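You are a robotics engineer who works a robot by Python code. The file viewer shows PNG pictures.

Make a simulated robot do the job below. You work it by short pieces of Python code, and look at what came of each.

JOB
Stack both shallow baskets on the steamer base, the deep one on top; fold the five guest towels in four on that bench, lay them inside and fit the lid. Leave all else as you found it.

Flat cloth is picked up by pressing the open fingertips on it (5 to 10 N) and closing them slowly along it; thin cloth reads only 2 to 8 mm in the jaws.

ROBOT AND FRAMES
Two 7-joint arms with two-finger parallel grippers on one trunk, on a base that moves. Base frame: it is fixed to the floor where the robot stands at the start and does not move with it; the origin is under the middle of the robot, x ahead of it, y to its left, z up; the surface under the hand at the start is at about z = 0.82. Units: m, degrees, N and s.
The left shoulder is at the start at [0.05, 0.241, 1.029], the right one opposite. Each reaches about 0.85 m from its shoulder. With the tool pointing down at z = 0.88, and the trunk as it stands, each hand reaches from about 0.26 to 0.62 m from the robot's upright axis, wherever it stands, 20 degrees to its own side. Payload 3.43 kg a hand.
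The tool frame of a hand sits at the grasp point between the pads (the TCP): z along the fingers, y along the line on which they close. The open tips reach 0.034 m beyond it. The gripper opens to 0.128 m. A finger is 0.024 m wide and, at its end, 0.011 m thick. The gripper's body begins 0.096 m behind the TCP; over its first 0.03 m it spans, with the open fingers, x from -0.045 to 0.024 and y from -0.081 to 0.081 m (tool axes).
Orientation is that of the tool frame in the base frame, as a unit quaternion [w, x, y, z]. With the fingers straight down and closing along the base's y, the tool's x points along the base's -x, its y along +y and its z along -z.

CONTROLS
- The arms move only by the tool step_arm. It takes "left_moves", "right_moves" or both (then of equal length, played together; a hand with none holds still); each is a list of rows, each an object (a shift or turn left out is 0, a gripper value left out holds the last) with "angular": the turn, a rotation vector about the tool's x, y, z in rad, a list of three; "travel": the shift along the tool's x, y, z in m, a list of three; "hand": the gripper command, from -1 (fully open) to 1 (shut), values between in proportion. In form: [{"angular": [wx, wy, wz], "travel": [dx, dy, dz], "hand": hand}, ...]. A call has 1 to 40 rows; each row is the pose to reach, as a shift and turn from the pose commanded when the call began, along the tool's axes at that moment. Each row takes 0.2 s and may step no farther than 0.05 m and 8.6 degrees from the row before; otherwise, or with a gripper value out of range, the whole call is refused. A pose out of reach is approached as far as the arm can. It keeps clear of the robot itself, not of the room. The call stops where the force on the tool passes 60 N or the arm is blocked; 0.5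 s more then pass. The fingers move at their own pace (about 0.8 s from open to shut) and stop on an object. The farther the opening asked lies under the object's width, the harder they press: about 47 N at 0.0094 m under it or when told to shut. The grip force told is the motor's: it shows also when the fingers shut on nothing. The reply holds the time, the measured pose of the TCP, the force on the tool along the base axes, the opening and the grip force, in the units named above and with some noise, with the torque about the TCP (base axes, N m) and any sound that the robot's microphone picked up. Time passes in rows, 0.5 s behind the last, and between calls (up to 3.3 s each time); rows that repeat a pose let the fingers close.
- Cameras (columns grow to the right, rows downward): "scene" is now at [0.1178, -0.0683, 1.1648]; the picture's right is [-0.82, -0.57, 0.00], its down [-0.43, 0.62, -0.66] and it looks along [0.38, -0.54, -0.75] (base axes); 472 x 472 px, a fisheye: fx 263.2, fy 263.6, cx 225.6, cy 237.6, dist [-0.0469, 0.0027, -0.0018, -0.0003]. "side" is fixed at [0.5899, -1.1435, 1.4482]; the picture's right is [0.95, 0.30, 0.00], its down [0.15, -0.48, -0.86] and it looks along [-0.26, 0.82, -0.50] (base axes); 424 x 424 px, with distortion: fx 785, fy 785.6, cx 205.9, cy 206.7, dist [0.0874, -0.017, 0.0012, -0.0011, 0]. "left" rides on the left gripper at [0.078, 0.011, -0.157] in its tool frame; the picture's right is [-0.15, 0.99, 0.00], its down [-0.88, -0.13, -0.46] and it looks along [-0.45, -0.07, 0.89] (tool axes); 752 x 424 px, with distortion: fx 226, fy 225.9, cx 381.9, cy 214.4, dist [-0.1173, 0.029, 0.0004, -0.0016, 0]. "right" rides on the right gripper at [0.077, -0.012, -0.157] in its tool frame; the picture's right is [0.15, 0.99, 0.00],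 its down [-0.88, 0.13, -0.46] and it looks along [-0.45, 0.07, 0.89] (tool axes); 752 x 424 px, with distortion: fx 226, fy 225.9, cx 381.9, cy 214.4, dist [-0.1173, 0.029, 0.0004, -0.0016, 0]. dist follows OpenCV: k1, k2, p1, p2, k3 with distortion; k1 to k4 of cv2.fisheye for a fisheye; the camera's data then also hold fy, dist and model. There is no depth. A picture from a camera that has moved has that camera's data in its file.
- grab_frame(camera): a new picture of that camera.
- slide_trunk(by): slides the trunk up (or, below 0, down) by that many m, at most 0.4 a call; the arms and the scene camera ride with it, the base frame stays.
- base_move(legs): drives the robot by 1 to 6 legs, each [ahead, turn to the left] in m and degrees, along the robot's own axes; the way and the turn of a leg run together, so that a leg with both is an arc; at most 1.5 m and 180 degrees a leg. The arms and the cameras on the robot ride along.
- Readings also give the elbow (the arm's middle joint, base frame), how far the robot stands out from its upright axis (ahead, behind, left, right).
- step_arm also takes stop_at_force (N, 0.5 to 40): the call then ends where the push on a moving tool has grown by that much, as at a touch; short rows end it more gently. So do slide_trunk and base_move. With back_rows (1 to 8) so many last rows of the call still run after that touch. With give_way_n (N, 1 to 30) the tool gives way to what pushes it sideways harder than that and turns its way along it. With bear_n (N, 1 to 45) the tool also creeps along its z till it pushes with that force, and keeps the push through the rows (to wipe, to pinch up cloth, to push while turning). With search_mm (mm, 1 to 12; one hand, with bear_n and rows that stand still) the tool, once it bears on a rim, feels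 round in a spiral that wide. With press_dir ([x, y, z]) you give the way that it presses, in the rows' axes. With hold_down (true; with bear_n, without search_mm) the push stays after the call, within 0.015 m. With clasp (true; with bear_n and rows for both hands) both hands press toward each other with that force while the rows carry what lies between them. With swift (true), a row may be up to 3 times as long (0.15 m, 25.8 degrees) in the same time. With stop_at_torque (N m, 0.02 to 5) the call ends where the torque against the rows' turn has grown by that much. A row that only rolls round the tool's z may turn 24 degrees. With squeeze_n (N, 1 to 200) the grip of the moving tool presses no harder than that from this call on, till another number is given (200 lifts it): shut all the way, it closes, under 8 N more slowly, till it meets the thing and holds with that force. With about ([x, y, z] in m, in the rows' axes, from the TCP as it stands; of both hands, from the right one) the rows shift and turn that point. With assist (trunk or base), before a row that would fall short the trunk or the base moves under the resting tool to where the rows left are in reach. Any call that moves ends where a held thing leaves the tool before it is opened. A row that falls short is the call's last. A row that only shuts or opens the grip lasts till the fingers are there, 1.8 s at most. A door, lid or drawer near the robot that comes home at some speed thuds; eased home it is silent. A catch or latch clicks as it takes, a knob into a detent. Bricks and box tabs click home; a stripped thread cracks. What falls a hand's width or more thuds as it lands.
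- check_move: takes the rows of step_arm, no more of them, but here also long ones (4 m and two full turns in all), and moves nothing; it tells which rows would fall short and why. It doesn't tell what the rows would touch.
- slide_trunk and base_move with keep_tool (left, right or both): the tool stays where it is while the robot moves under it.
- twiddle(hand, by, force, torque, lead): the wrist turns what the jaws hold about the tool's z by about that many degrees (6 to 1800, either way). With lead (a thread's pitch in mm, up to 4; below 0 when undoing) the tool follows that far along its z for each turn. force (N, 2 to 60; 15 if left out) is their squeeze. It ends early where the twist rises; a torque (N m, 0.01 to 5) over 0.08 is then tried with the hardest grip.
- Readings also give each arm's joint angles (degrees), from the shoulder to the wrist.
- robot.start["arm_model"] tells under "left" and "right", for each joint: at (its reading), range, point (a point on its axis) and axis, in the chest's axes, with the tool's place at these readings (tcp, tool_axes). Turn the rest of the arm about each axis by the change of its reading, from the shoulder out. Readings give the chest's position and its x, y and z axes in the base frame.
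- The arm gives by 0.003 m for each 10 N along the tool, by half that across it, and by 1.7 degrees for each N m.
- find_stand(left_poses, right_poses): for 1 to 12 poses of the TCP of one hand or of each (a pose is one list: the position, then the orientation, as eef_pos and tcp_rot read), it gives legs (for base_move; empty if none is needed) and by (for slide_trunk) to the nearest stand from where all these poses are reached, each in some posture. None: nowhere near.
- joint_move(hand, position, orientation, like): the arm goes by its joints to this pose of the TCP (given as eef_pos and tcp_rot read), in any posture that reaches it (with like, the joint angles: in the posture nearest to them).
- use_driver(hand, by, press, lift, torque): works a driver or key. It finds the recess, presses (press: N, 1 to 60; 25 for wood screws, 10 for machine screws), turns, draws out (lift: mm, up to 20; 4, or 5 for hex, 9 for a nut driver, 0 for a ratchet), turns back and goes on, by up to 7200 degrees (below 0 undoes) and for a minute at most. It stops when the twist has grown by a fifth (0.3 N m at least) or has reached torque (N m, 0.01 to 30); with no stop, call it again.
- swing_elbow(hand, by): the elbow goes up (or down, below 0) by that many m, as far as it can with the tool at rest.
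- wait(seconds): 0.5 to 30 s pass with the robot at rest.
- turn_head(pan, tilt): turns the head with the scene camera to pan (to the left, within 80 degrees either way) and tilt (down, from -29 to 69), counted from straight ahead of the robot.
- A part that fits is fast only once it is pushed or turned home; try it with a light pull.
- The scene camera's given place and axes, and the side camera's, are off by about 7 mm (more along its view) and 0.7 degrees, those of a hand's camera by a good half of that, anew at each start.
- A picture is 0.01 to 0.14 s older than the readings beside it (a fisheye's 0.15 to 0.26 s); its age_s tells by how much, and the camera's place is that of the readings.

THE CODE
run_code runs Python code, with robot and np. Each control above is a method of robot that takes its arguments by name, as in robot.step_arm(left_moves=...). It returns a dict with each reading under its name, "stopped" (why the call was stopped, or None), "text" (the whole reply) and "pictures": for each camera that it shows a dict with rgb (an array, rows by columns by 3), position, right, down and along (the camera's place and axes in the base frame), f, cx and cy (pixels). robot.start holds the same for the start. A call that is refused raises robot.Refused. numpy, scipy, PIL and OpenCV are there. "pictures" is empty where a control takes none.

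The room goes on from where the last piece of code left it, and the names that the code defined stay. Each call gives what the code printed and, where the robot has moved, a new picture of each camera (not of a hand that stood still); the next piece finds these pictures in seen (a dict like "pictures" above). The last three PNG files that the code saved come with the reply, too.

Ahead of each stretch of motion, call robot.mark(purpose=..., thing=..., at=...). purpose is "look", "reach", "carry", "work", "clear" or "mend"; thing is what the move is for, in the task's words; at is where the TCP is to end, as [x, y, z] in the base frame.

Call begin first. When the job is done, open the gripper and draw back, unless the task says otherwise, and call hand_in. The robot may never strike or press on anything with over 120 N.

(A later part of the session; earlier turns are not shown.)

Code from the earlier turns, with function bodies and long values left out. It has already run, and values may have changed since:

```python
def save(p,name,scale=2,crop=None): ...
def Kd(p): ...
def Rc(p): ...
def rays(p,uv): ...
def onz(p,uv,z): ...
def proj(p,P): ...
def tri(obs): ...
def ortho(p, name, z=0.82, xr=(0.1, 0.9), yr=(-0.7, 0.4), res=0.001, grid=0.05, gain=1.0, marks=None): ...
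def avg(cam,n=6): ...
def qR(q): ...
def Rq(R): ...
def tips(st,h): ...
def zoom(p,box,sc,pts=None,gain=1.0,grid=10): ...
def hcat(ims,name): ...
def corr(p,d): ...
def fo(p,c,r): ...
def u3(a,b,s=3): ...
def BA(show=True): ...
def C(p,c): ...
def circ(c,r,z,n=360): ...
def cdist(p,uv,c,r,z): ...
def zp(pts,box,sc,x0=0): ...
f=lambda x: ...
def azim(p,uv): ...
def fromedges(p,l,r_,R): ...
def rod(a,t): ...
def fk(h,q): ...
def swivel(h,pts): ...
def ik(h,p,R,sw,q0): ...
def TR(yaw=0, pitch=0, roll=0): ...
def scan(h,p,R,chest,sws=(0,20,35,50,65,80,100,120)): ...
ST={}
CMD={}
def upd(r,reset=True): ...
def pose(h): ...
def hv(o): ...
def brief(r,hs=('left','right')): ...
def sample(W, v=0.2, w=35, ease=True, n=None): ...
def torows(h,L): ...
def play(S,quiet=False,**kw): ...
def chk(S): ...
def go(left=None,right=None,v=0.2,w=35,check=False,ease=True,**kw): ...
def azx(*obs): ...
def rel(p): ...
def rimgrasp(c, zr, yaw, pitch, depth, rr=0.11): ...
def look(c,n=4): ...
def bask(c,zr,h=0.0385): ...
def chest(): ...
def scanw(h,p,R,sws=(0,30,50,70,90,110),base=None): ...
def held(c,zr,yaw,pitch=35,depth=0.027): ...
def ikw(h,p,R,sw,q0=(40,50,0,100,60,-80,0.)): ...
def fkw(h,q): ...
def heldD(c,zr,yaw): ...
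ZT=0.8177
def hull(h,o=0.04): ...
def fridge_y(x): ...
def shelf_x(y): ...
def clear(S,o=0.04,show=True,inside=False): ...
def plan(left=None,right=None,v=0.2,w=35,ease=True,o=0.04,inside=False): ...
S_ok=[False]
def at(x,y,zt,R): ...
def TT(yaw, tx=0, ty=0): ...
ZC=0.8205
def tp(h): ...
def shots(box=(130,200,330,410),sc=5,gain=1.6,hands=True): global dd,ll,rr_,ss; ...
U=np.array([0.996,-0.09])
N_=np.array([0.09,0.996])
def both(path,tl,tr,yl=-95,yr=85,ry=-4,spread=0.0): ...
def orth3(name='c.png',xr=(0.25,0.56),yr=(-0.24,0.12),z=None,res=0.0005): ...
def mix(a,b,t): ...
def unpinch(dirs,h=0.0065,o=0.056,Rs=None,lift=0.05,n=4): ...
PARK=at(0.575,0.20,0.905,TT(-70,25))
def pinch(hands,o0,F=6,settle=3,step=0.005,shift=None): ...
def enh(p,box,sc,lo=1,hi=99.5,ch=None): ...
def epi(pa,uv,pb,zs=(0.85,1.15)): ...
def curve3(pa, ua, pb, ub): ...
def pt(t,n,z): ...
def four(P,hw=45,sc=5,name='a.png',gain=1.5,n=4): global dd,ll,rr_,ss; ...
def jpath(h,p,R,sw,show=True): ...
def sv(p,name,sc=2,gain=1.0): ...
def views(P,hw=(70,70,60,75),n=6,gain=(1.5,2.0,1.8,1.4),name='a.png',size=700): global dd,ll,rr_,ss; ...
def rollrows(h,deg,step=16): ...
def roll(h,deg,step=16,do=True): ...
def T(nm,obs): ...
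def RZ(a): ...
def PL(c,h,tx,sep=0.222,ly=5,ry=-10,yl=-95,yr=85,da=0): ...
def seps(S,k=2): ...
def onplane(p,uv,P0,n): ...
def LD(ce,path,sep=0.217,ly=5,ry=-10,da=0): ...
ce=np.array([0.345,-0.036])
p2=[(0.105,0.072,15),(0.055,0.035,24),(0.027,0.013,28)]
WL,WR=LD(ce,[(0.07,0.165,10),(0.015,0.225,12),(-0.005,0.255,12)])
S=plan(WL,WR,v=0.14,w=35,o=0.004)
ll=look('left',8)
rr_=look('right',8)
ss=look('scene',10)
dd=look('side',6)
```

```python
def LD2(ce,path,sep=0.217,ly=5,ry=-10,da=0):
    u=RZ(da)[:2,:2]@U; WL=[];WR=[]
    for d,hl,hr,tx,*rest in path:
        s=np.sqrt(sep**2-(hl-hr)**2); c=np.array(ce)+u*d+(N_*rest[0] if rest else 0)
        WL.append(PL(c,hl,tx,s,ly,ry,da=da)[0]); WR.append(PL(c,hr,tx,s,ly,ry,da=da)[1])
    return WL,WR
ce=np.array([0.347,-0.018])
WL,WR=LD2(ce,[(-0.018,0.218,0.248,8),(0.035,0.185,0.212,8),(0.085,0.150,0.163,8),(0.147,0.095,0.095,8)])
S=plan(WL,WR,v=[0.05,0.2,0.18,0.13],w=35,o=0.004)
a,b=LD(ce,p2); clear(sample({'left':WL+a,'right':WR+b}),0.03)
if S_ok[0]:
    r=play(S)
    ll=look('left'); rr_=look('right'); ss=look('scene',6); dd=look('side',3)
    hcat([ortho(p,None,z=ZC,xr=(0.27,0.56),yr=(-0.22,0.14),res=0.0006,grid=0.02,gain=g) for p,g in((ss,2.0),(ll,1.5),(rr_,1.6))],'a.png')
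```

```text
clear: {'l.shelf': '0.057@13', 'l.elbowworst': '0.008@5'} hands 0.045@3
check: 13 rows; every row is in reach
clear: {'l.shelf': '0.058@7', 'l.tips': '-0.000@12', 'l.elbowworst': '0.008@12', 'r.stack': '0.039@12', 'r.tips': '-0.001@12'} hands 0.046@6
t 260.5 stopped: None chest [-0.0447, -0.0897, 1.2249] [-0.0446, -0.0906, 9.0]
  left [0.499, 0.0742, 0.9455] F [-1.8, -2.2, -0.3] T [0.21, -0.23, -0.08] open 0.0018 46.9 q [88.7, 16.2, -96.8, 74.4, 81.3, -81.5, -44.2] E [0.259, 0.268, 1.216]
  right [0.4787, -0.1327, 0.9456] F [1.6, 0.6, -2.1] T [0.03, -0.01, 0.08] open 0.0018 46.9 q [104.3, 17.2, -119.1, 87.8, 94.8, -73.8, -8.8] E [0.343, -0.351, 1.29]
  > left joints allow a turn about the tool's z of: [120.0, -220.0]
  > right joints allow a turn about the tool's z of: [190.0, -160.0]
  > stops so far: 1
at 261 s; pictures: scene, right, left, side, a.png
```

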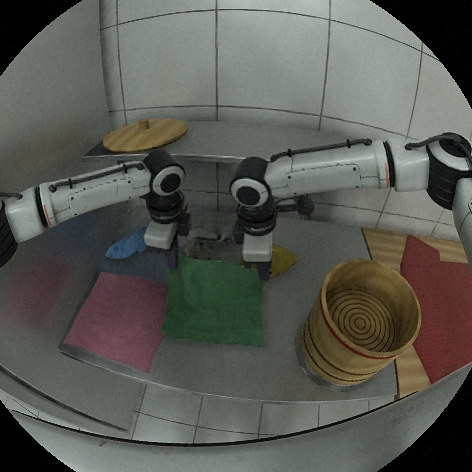

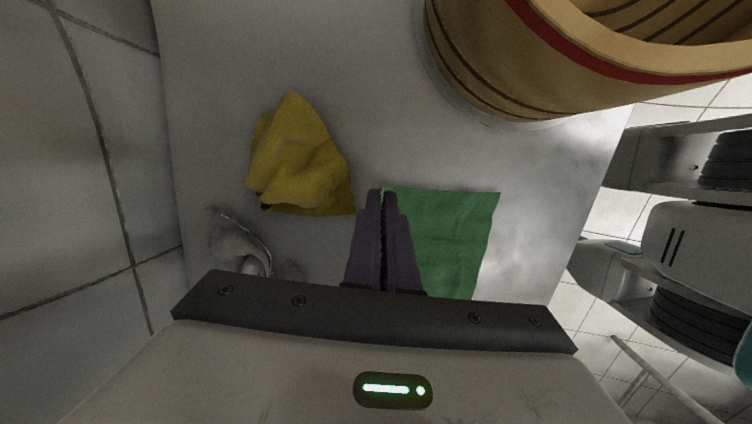

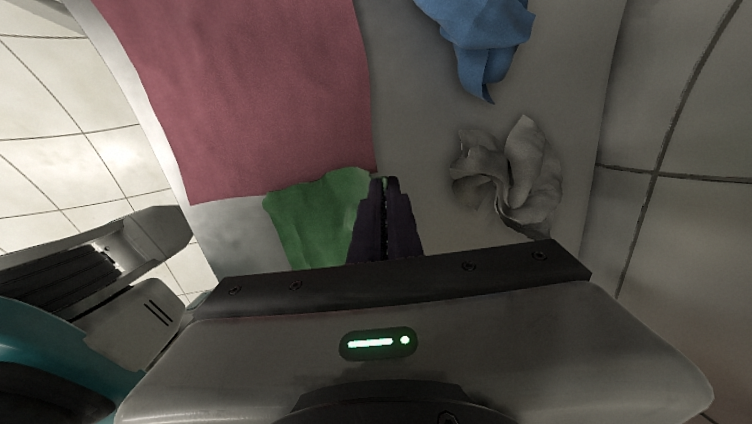

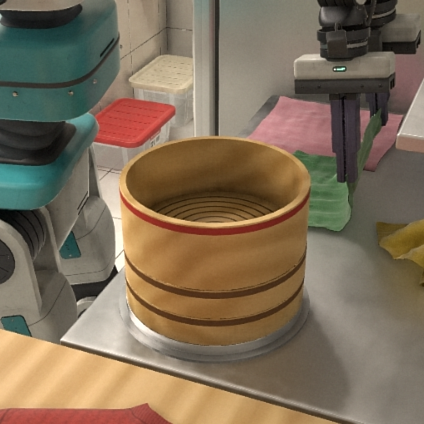

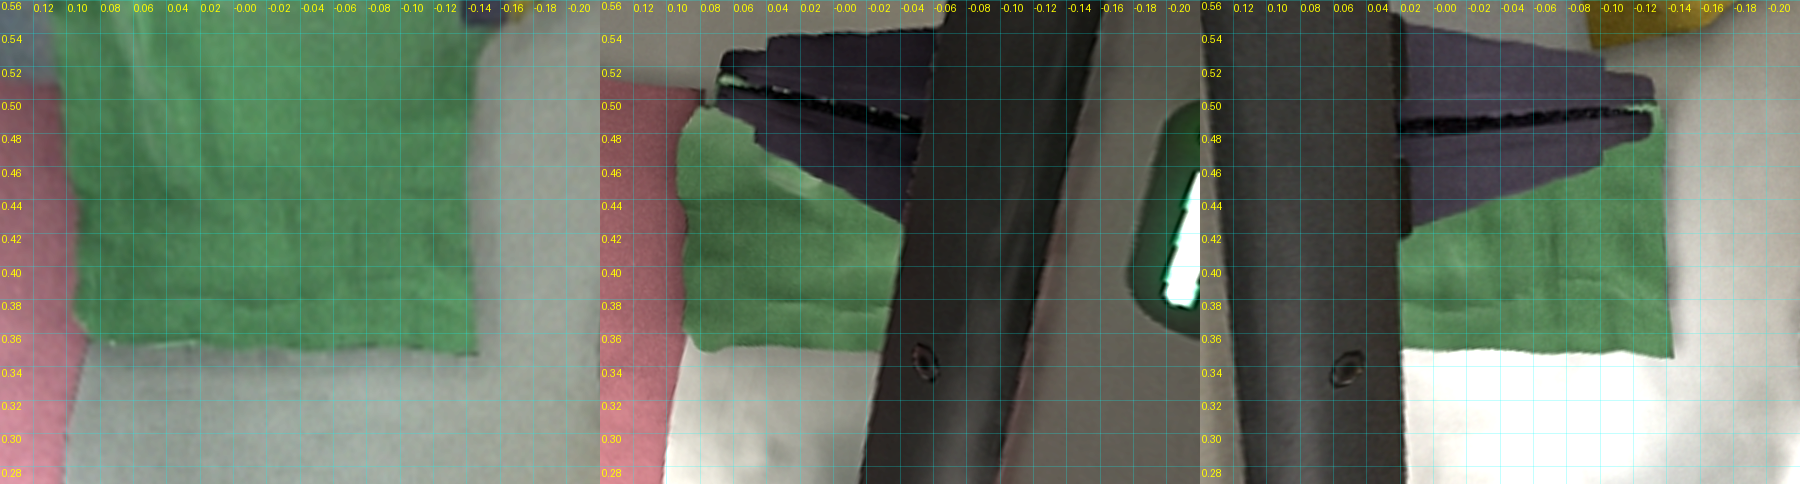

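```python
ce=np.array([0.349,-0.025])
WL,WR=LD(ce,[(0.108,0.078,14),(0.058,0.042,23),(0.030,0.019,28)],da=3.5)
S=plan(WL,WR,v=0.09,w=35,o=0.004)
def top3(xr,yr,res=0.0006,z=ZC,n=4,name='a.png'):
    global ll,rr_,ss,dd
    ll=look('left',n); rr_=look('right',n); ss=look('scene',n+2); dd=look('side',3)
    hcat([ortho(p,None,z=z,xr=xr,yr=yr,res=res,grid=0.02,gain=g) for p,g in((ss,2.0),(ll,1.5),(rr_,1.6))],name)
if S_ok[0]:
    robot.mark(purpose='work',thing='green guest towel (first fold)',at=WL[-1][0].round(3).tolist())
    r=play(S); top3((0.27,0.56),(-0.2,0.16))
```

```text
clear: {'l.tips': '0.012@10', 'l.elbowworst': '0.010@10', 'r.stack': '0.036@10', 'r.tips': '0.011@10'} hands 0.046@2
check: 10 rows; every row is in reach
t 263.3 stopped: None chest [-0.0446, -0.0897, 1.2244] [-0.0446, -0.0906, 9.0]
  left [0.3662, 0.0796, 0.8667] F [-1.8, -1.5, -0.9] T [0.25, -0.2, -0.11] open 0.0018 47.0 q [79.7, 31.9, -110.2, 120.5, 39.7, -77.3, 0.7] E [0.211, 0.342, 1.169]
  right [0.3602, -0.1273, 0.8659] F [1.0, -1.7, -2.2] T [0.39, -0.21, 0.43] open 0.0018 46.7 q [99.9, 6.6, -130.9, 117.9, 60.0, -74.9, 40.9] E [0.348, -0.295, 1.265]
  > left joints allow a turn about the tool's z of: [200.0, -240.0]
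  > right joints allow a turn about the tool's z of: [180.0, -220.0]
  > stops so far: 1
at 263 s; pictures: scene, right, left, side, a.png
```

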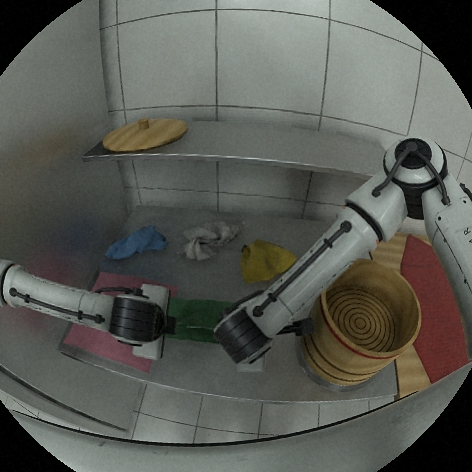

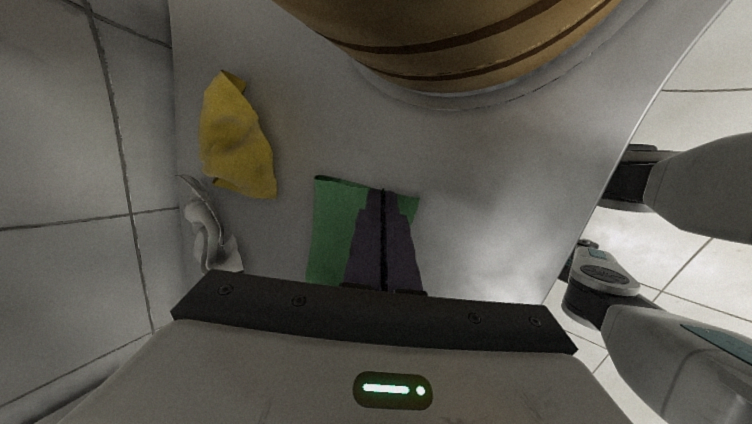

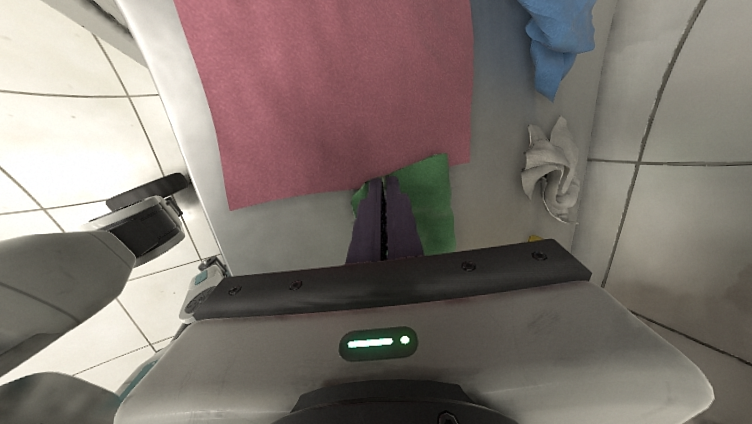

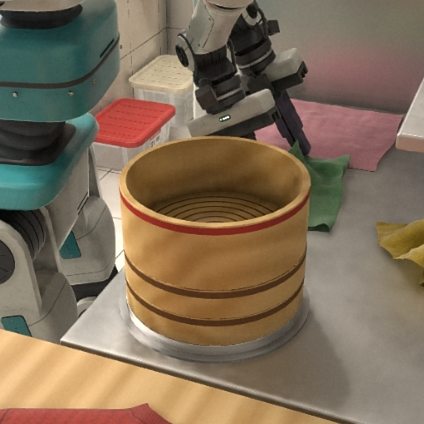

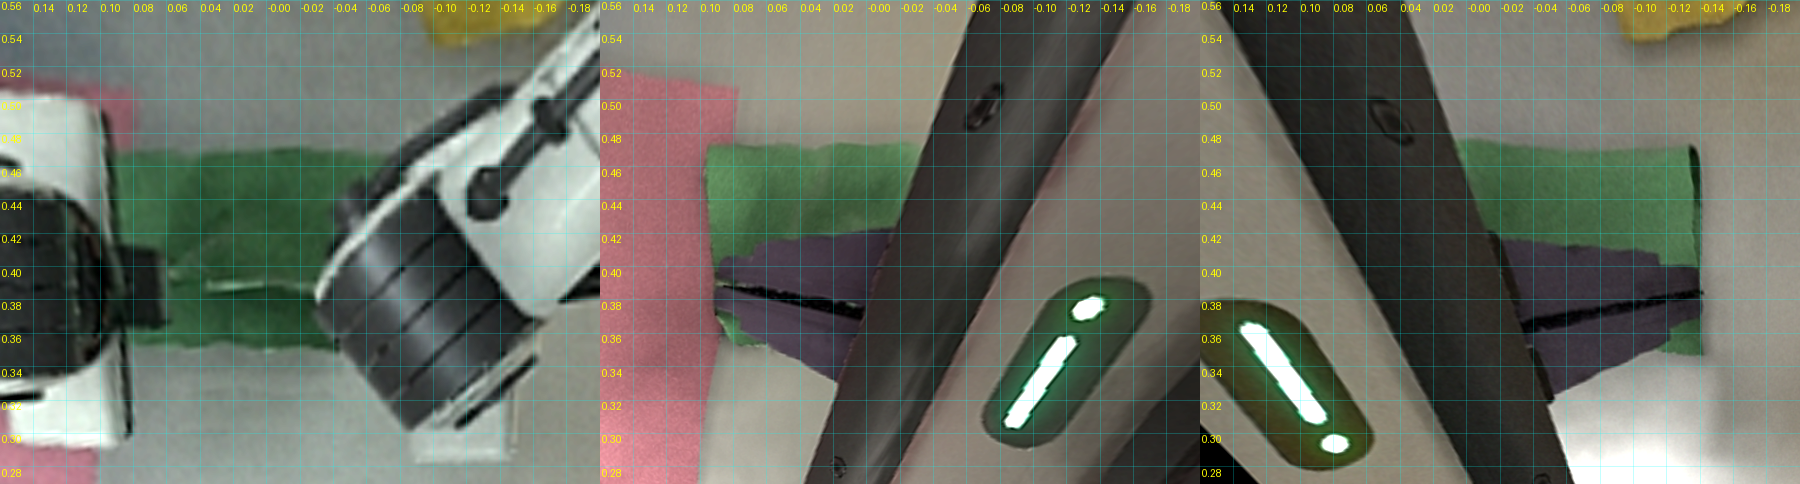

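```python
a,b=LD(ce,[(0.029,0.019,28),(0.002,0.021,24),(0.0,0.05,18)],da=3.5)
WL=[a[0]+(0.03,),a[1],a[2],at(0.44,0.10,0.915,TT(-88,8)),at(0.52,0.17,0.92,TT(-78,15)),PARK]
WR=[b[0]+(0.03,),b[1],b[2],at(0.375,-0.105,0.895,TT(62,8,-5))+(0.07,),at(0.40,-0.06,0.895,TT(30,3)),at(0.41,-0.024,0.875,TR(0,0))]
S=plan(WL,WR,v=[0.002,0.05,0.1,0.15,0.15,0.15],w=38,o=0.03)
print([x[2] for x in S['left']])
```

```text
clear: {'l.shelf': '0.054@19', 'l.tips': '0.006@1', 'l.elbowworst': '0.006@8', 'r.stack': '0.036@1', 'r.tips': '0.005@1'} hands 0.047@7
check: 20 rows; every row is in reach
[0.03, 0.03, 0.03, 0.03, 0.03, 0.03, 0.03, 0.03, 0.03, 0.03, 0.03, 0.03, 0.03, 0.03, 0.03, 0.03, 0.03, 0.03, 0.03, 0.03]
at 263 s; pictures: scene, side
```

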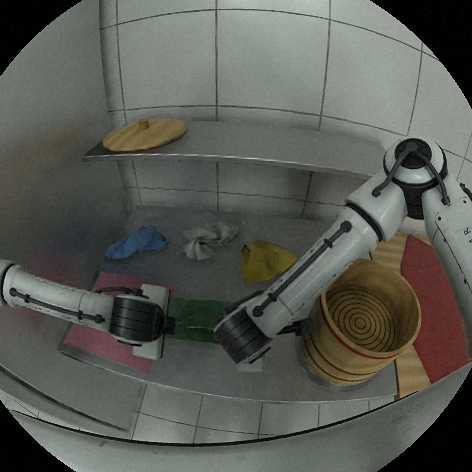

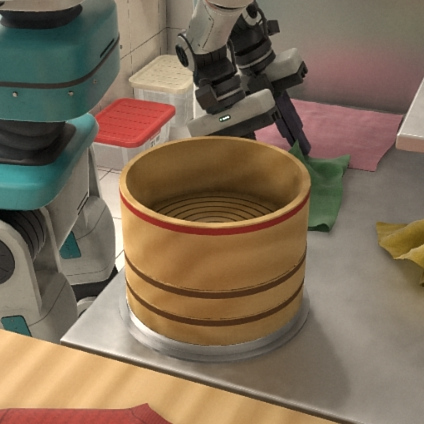

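```python
def pre(S,o):
    return {h:[(*CMD[h],(o[h] if isinstance(o,dict) else o))]+L for h,L in S.items()}
S=sample({'left':WL[1:],'right':WR[1:]},[0.05,0.1,0.15,0.15,0.15],38); S=pre(S,0.03); clear(S,0.03); c=chk(S)
robot.mark(purpose='reach',thing='green guest towel (middle, for the second fold)',at=WR[-1][0].round(3).tolist())
r=play(S); top3((0.29,0.53),(-0.2,0.16))
```

```text
clear: {'l.shelf': '0.054@18', 'l.tips': '0.006@1', 'l.elbowworst': '0.006@7', 'r.stack': '0.036@1', 'r.tips': '0.005@1'} hands 0.047@5
check: 19 rows; every row is in reach
t 268.0 stopped: None chest [-0.0445, -0.0898, 1.2256] [-0.0446, -0.0906, 9.0]
  left [0.562, 0.1996, 0.9352] F [-2.9, -1.0, 0.3] T [0.17, -0.33, -0.03] open 0.0299 0.0 q [84.1, 34.2, -94.6, 76.9, 71.7, -61.4, -30.8] E [0.208, 0.352, 1.197]
  right [0.4097, -0.0229, 0.9086] F [1.4, -0.5, -2.0] T [0.12, 0.02, 0.31] open 0.0699 0.1 q [95.9, 7.8, -112.8, 83.9, 98.5, -68.9, 82.1] E [0.35, -0.298, 1.25]
  > left joints allow a turn about the tool's z of: [140.0, -210.0]
  > right joints allow a turn about the tool's z of: [90.0, -250.0]
  > stops so far: 1
at 268 s; pictures: scene, right, left, side, a.png
```

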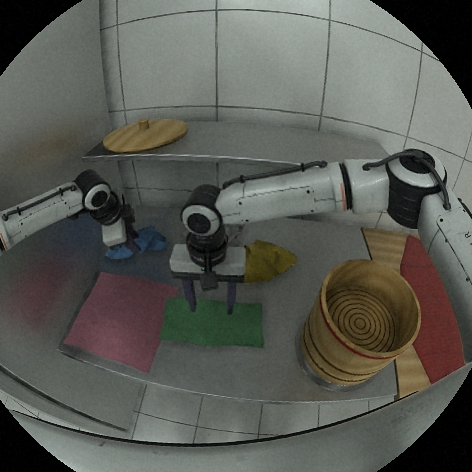

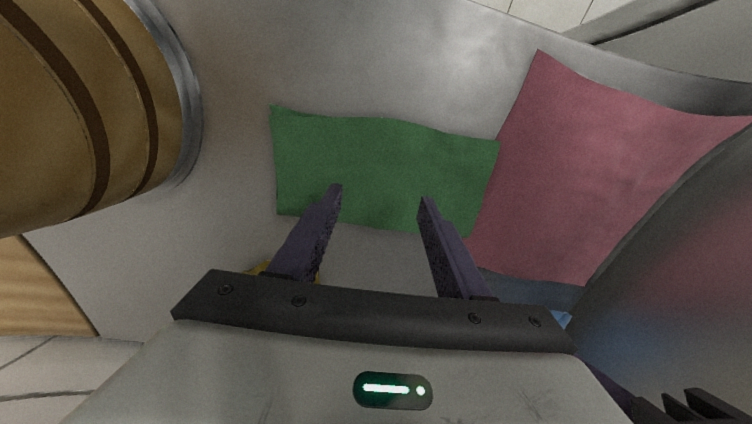

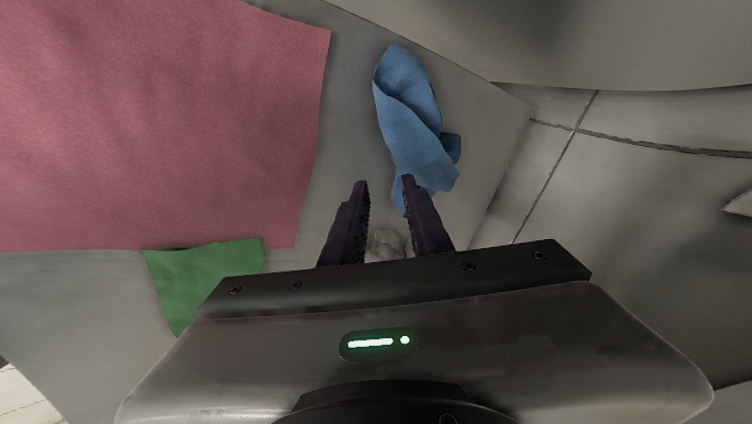

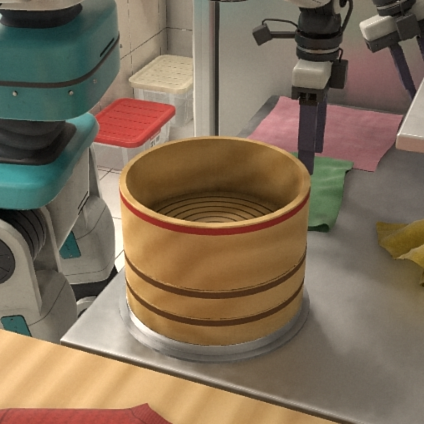

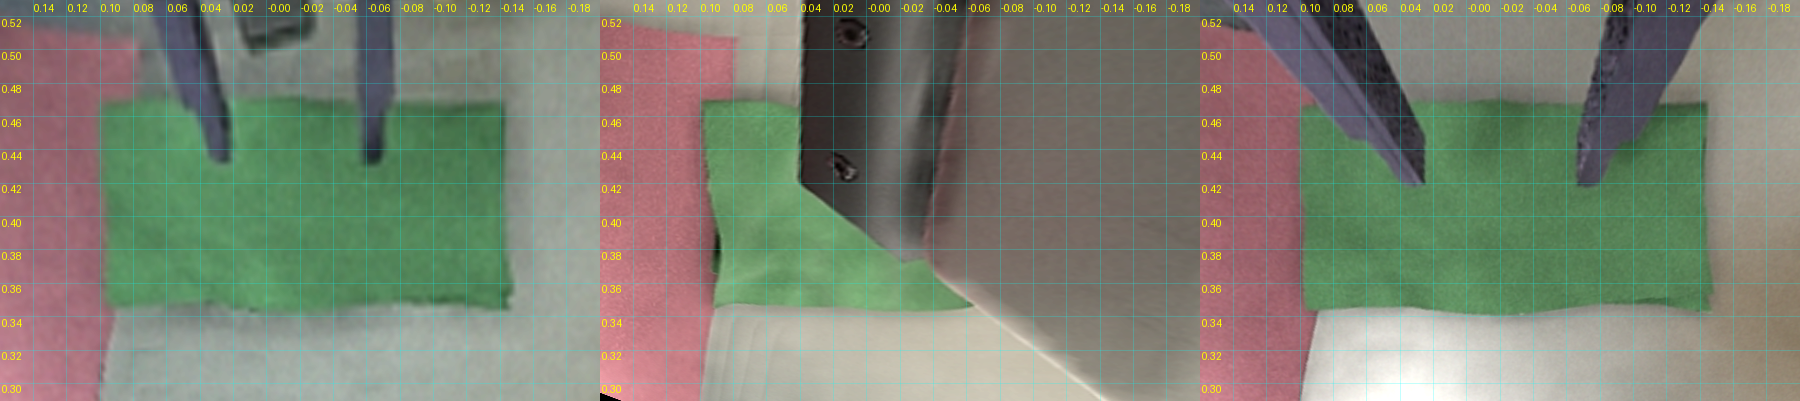

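```python
cx,cy=0.407,-0.0235
S=sample({'right':[at(cx,cy,0.8255,TR(0,0))+(0.07,)]},0.08); r=play(S,quiet=True)
robot.mark(purpose='work',thing='green guest towel (second fold)',at=[cx,0.05,0.97])
r=pinch(['right'],0.07); print(tp('right'))
WR=[at(cx,cy+0.008,0.87,TT(0,0,3)),at(cx,cy+0.04,0.925,TT(0,0,12)),at(cx,0.055,ZT+0.118,TT(0,0,20))]
S=plan(None,WR,v=0.12,w=30,o=0.01)
if S_ok[0] and ST['right_opening']>0.004:
    r=play(S)
```

```text
t 288.1 stopped: None chest [-0.0451, -0.0898, 1.225] [-0.0446, -0.0906, 9.0]
  right [0.4063, -0.0221, 0.8556] F [1.2, 0.0, 7.1] T [0.18, -0.18, 0.07] open 0.003 47.4 q [90.4, 6.3, -115.8, 81.4, 94.2, -64.2, 82.9] E [0.35, -0.291, 1.218]
  > left_mean force: [-1.8, -1.27, -0.67]
  > right_mean force: [1.2, 0.09, 7.15]
  > right joints allow a turn about the tool's z of: [90.0, -250.0]
  > stops so far: 1
[ 0.4065724  -0.02189655  0.8216017 ]
clear: {'r.tips': '0.014@1'} hands 0.072@8
check: 8 rows; every row is in reach
at 288 s; pictures: scene, right, side
```

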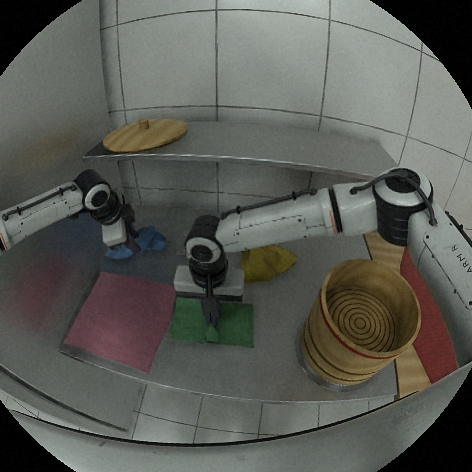

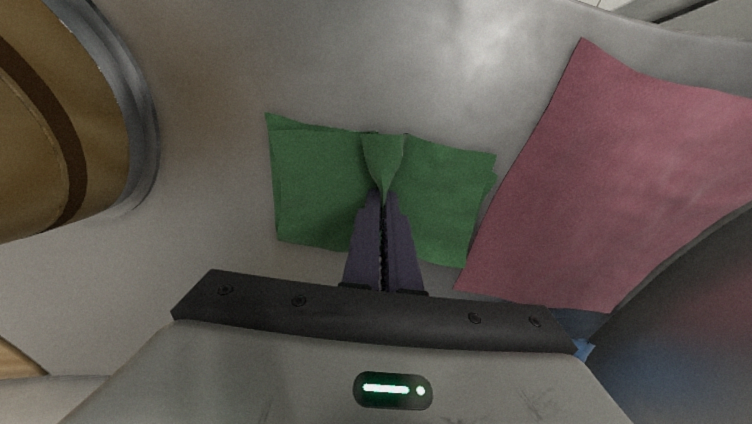

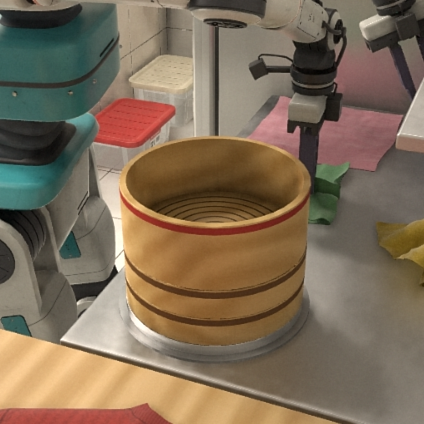

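```python
views([0.407,0.06,0.89],hw=(90,70,45,60))
```

```text
at 288 s; pictures: a.png
```

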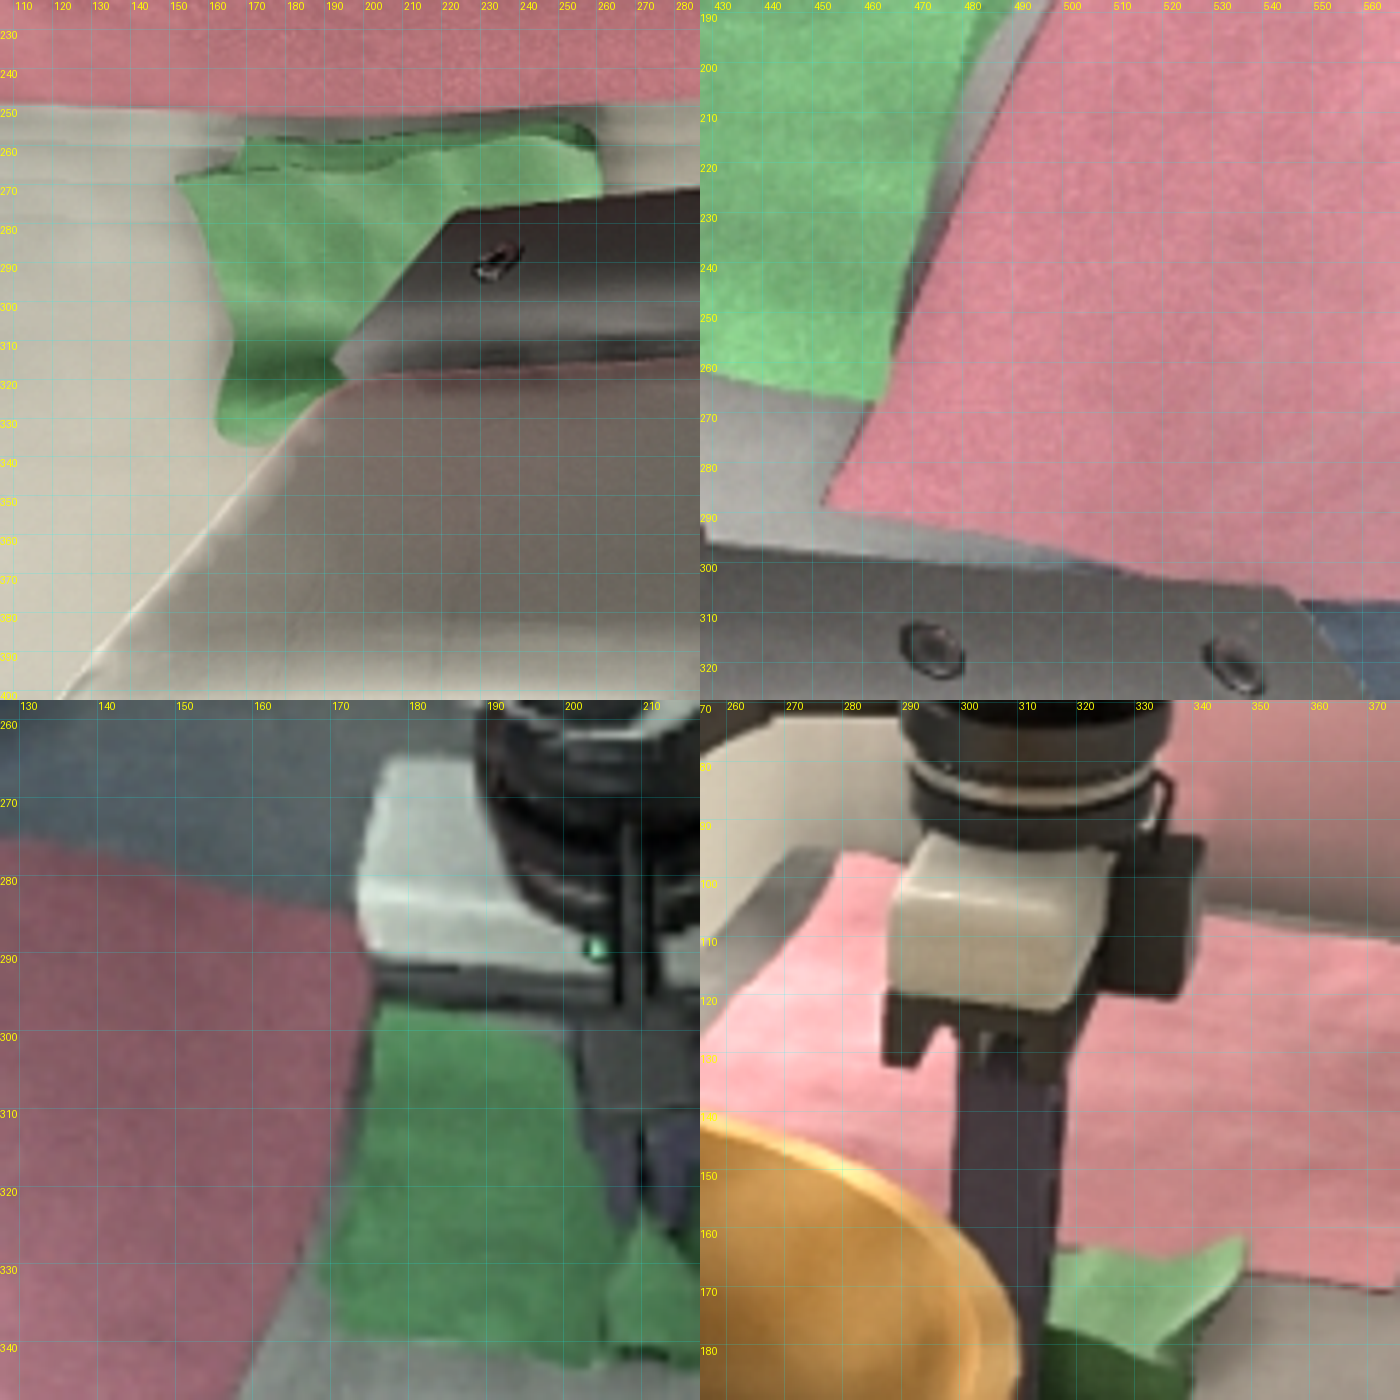

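```python
ll=look('left',8); rr_=look('right',10); ss=look('scene',12); dd=look('side',8)
zoom(rr_,(255,100,510,275),5.5,None,2.2).save('a.png')
hcat([zoom(ss,(185,305,240,355),13,None,3.0),zoom(dd,(300,150,350,230),8,None,1.7)],'b.png')
ortho(rr_,'c.png',z=ZC,xr=(0.31,0.5),yr=(-0.16,0.12),res=0.0003,grid=0.02,gain=1.8)
```

```text
at 288 s; pictures: a.png, b.png, c.png
```

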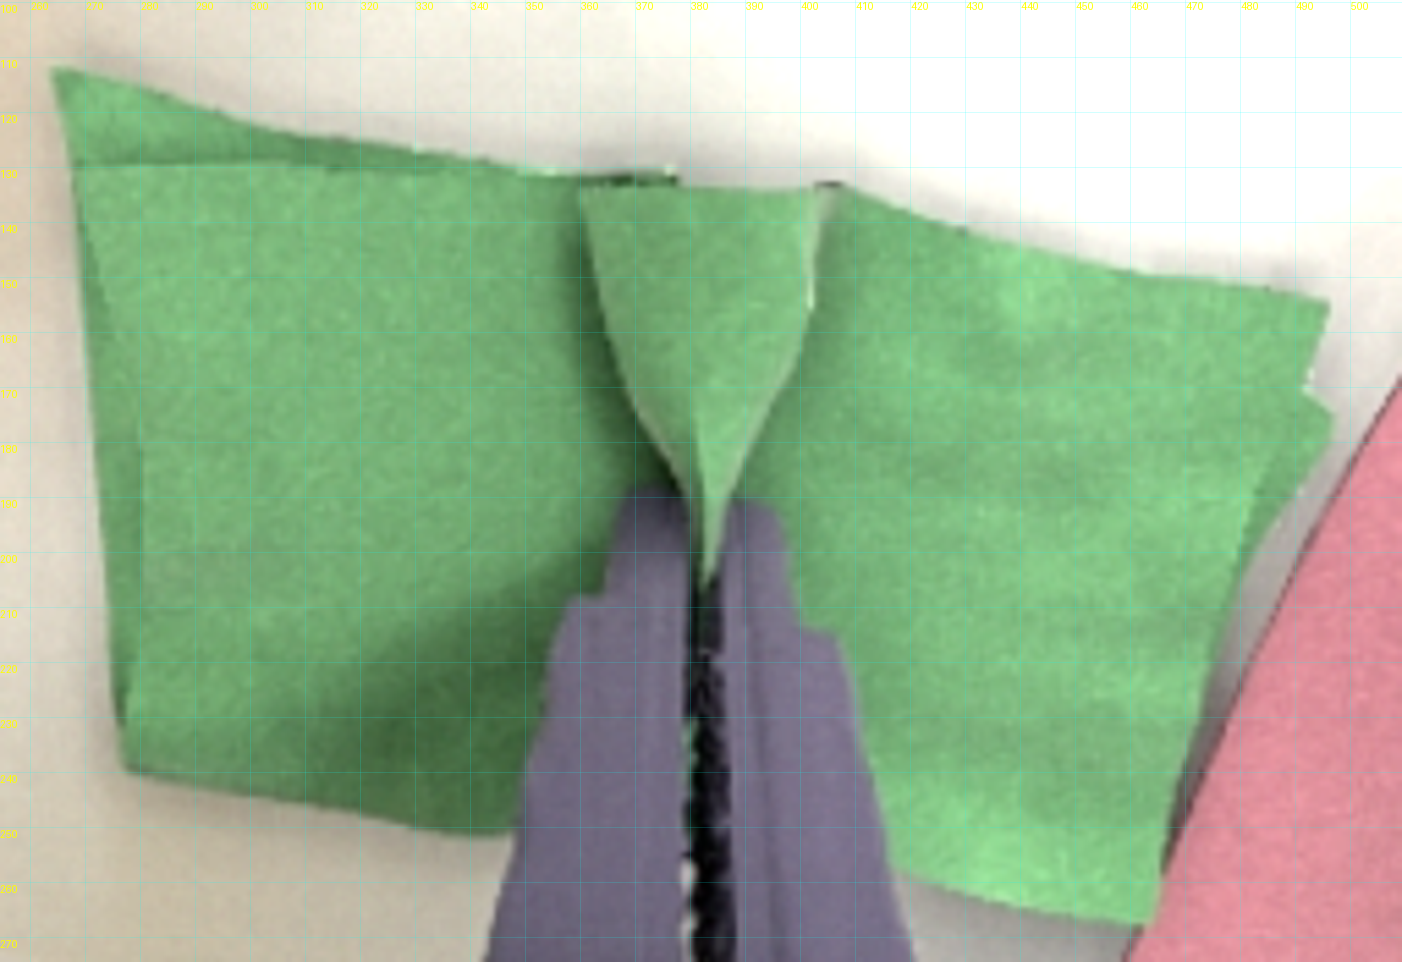

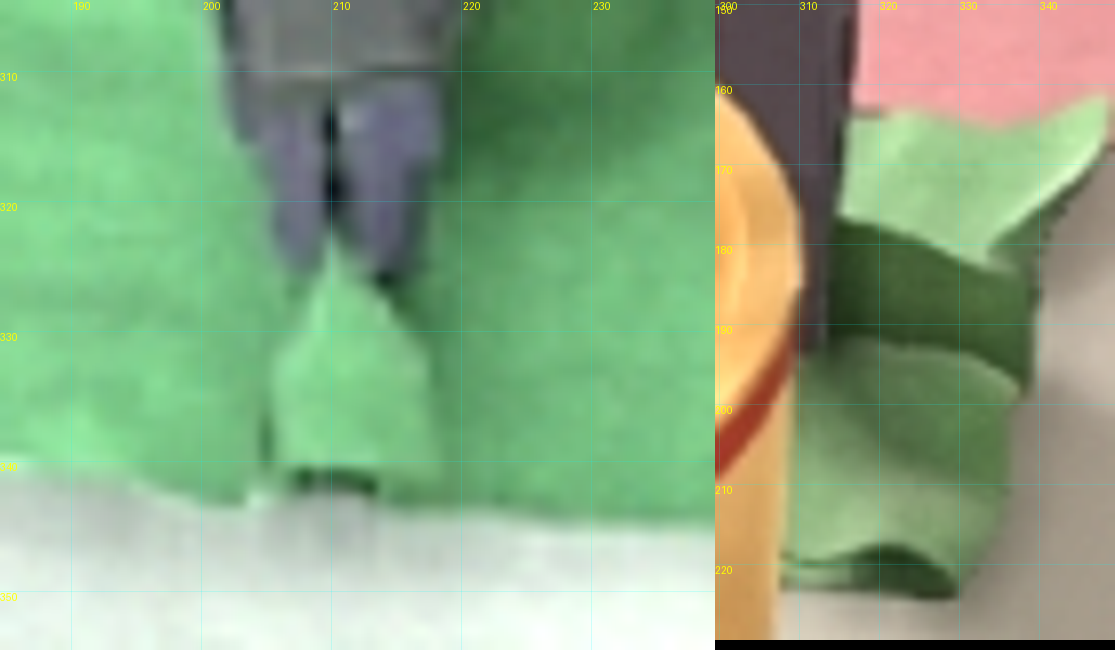

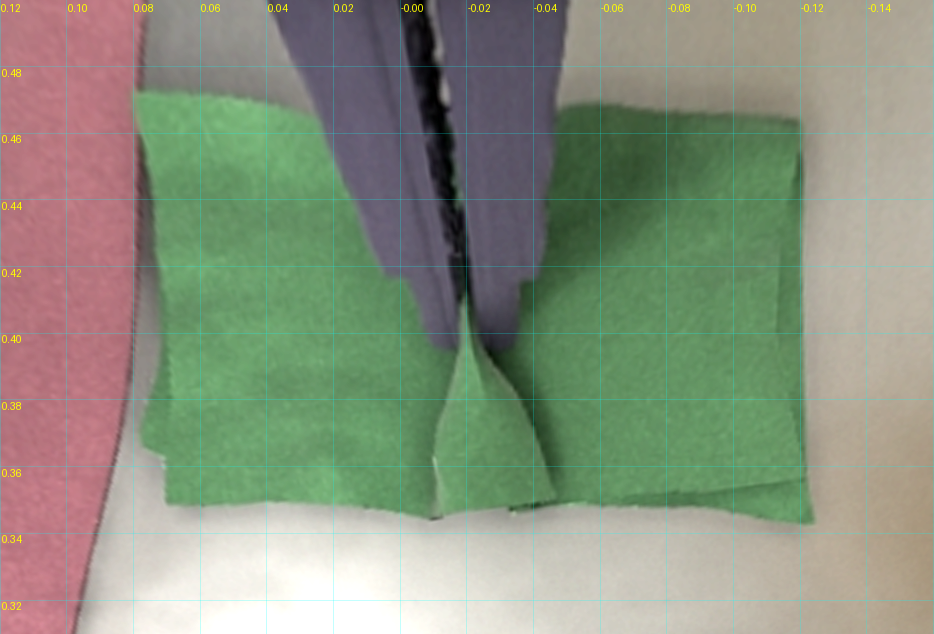

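```python
S=sample({'right':[at(cx,cy+0.006,0.866,TT(0,0,2))]},0.08); r=play(S)
ll=look('left',6); rr_=look('right',6); ss=look('scene',8); dd=look('side',6)
zoom(rr_,(285,110,490,275),6,None,2.2).save('a.png')
hcat([zoom(ss,(170,295,255,355),10,None,3.0),zoom(dd,(295,130,355,230),6,None,1.7)],'b.png')
```

```text
t 289.5 stopped: None chest [-0.0446, -0.0897, 1.225] [-0.0446, -0.0906, 9.0]
  right [0.4073, -0.0192, 0.8988] F [0.7, -0.3, -1.5] T [0.15, -0.05, 0.11] open 0.003 47.1 q [93.9, 8.7, -111.9, 84.3, 96.8, -67.5, 81.8] E [0.351, -0.303, 1.239]
  > right joints allow a turn about the tool's z of: [90.0, -250.0]
  > stops so far: 1
at 289 s; pictures: scene, right, side, a.png, b.png
```

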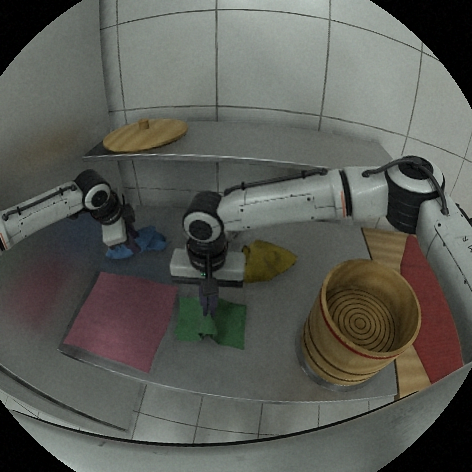

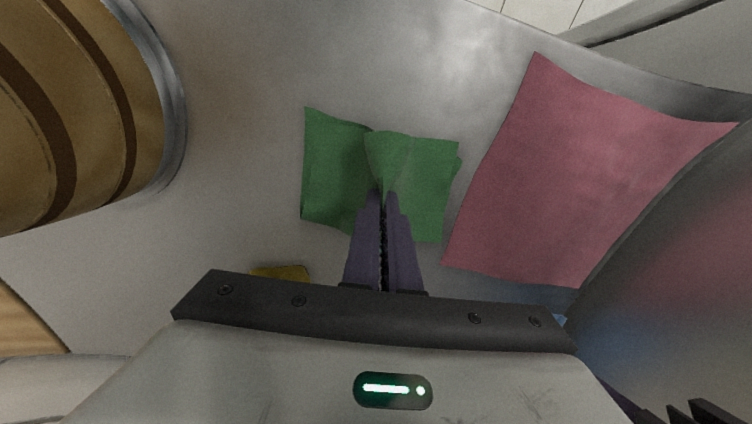

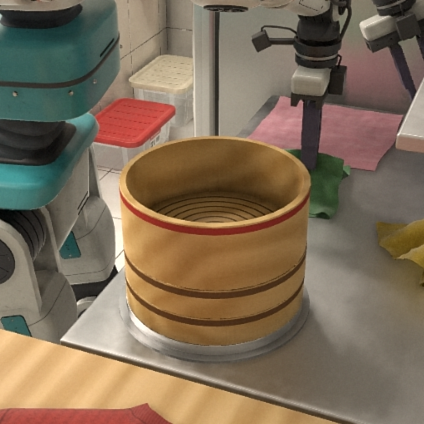

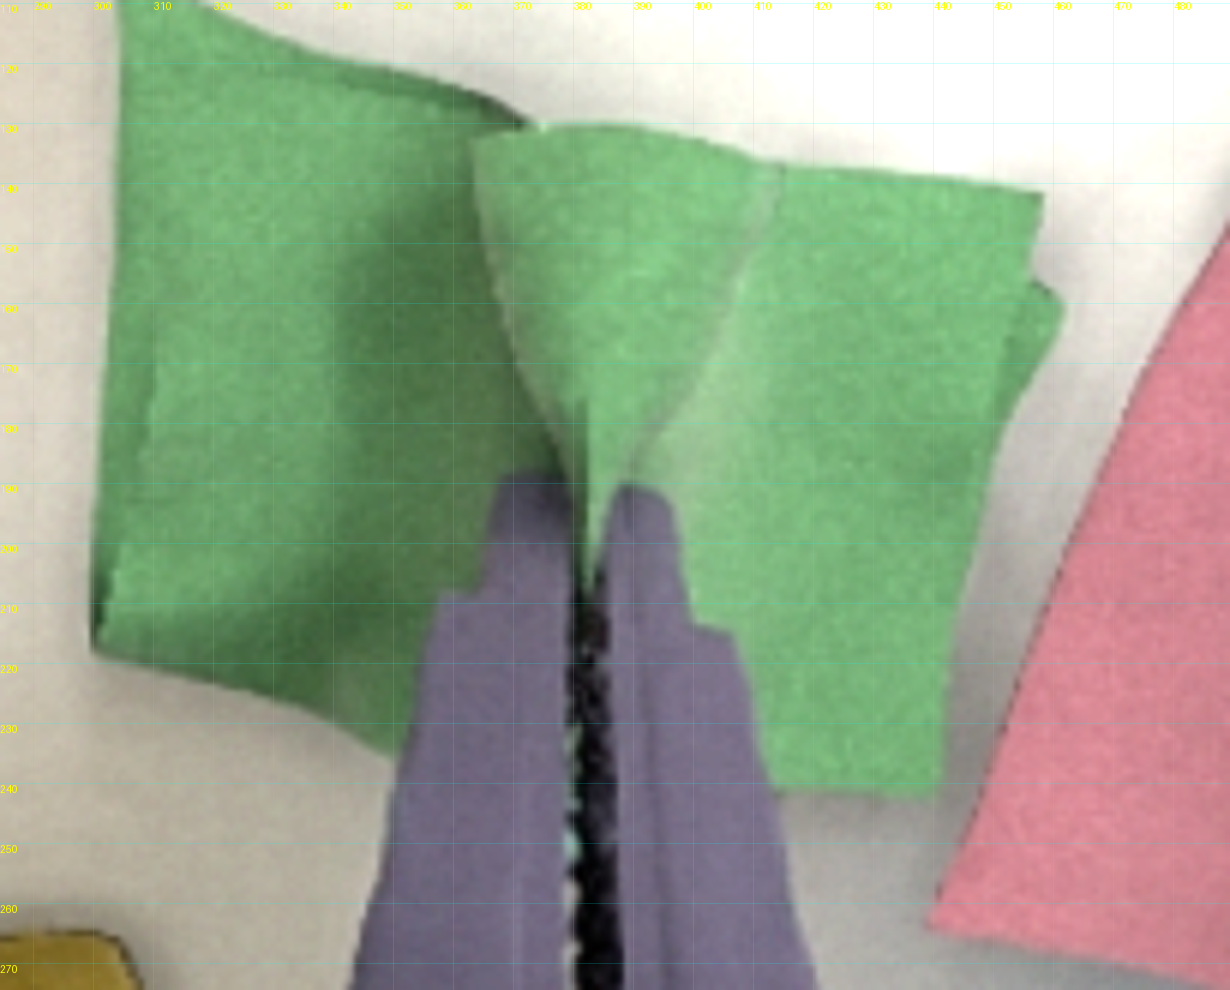

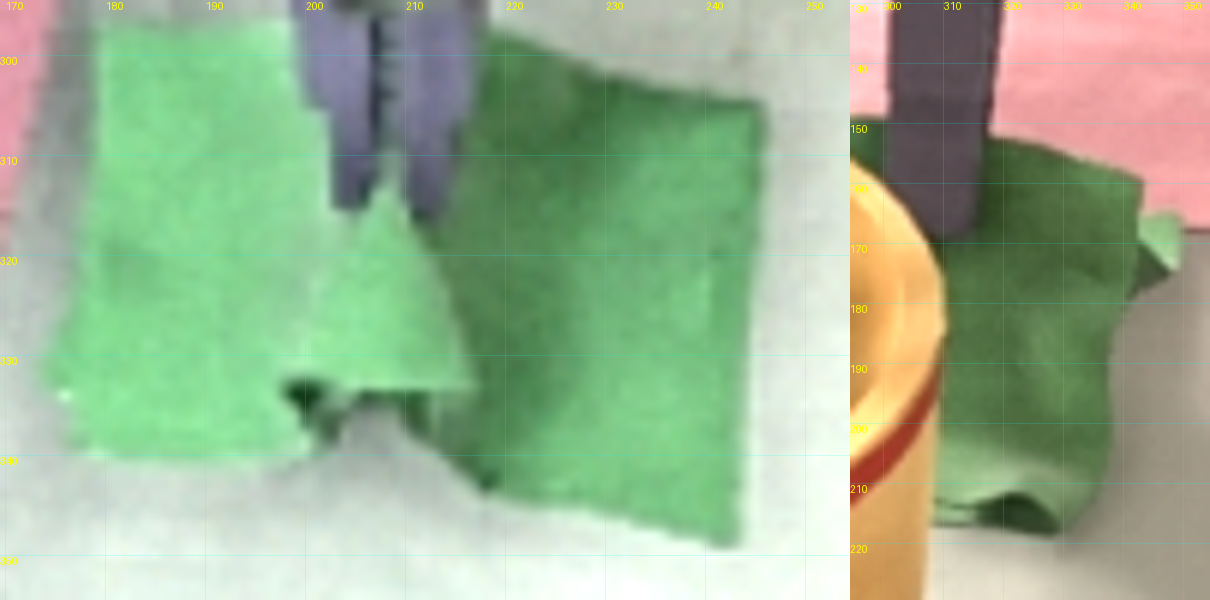

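```python
WR=[at(cx,cy+0.04,0.925,TT(0,0,12)),at(cx,0.055,ZT+0.125,TT(0,0,20))]
S=plan(None,WR,v=0.12,w=30,o=0.01)
r=play(S)
views([0.407,0.06,0.89],hw=(90,70,45,60))
```

```text
clear: {} hands 0.076@6
check: 6 rows; every row is in reach
t 291.2 stopped: None chest [-0.0446, -0.0898, 1.2248] [-0.0446, -0.0906, 9.0]
  right [0.4072, 0.0434, 0.9734] F [0.5, -0.9, -1.5] T [0.15, -0.39, 0.07] open 0.003 46.7 q [95.8, 13.2, -102.8, 88.3, 99.5, -59.1, 80.9] E [0.35, -0.327, 1.252]
  > right joints allow a turn about the tool's z of: [90.0, -250.0]
  > stops so far: 1
at 292 s; pictures: scene, right, side, a.png
```

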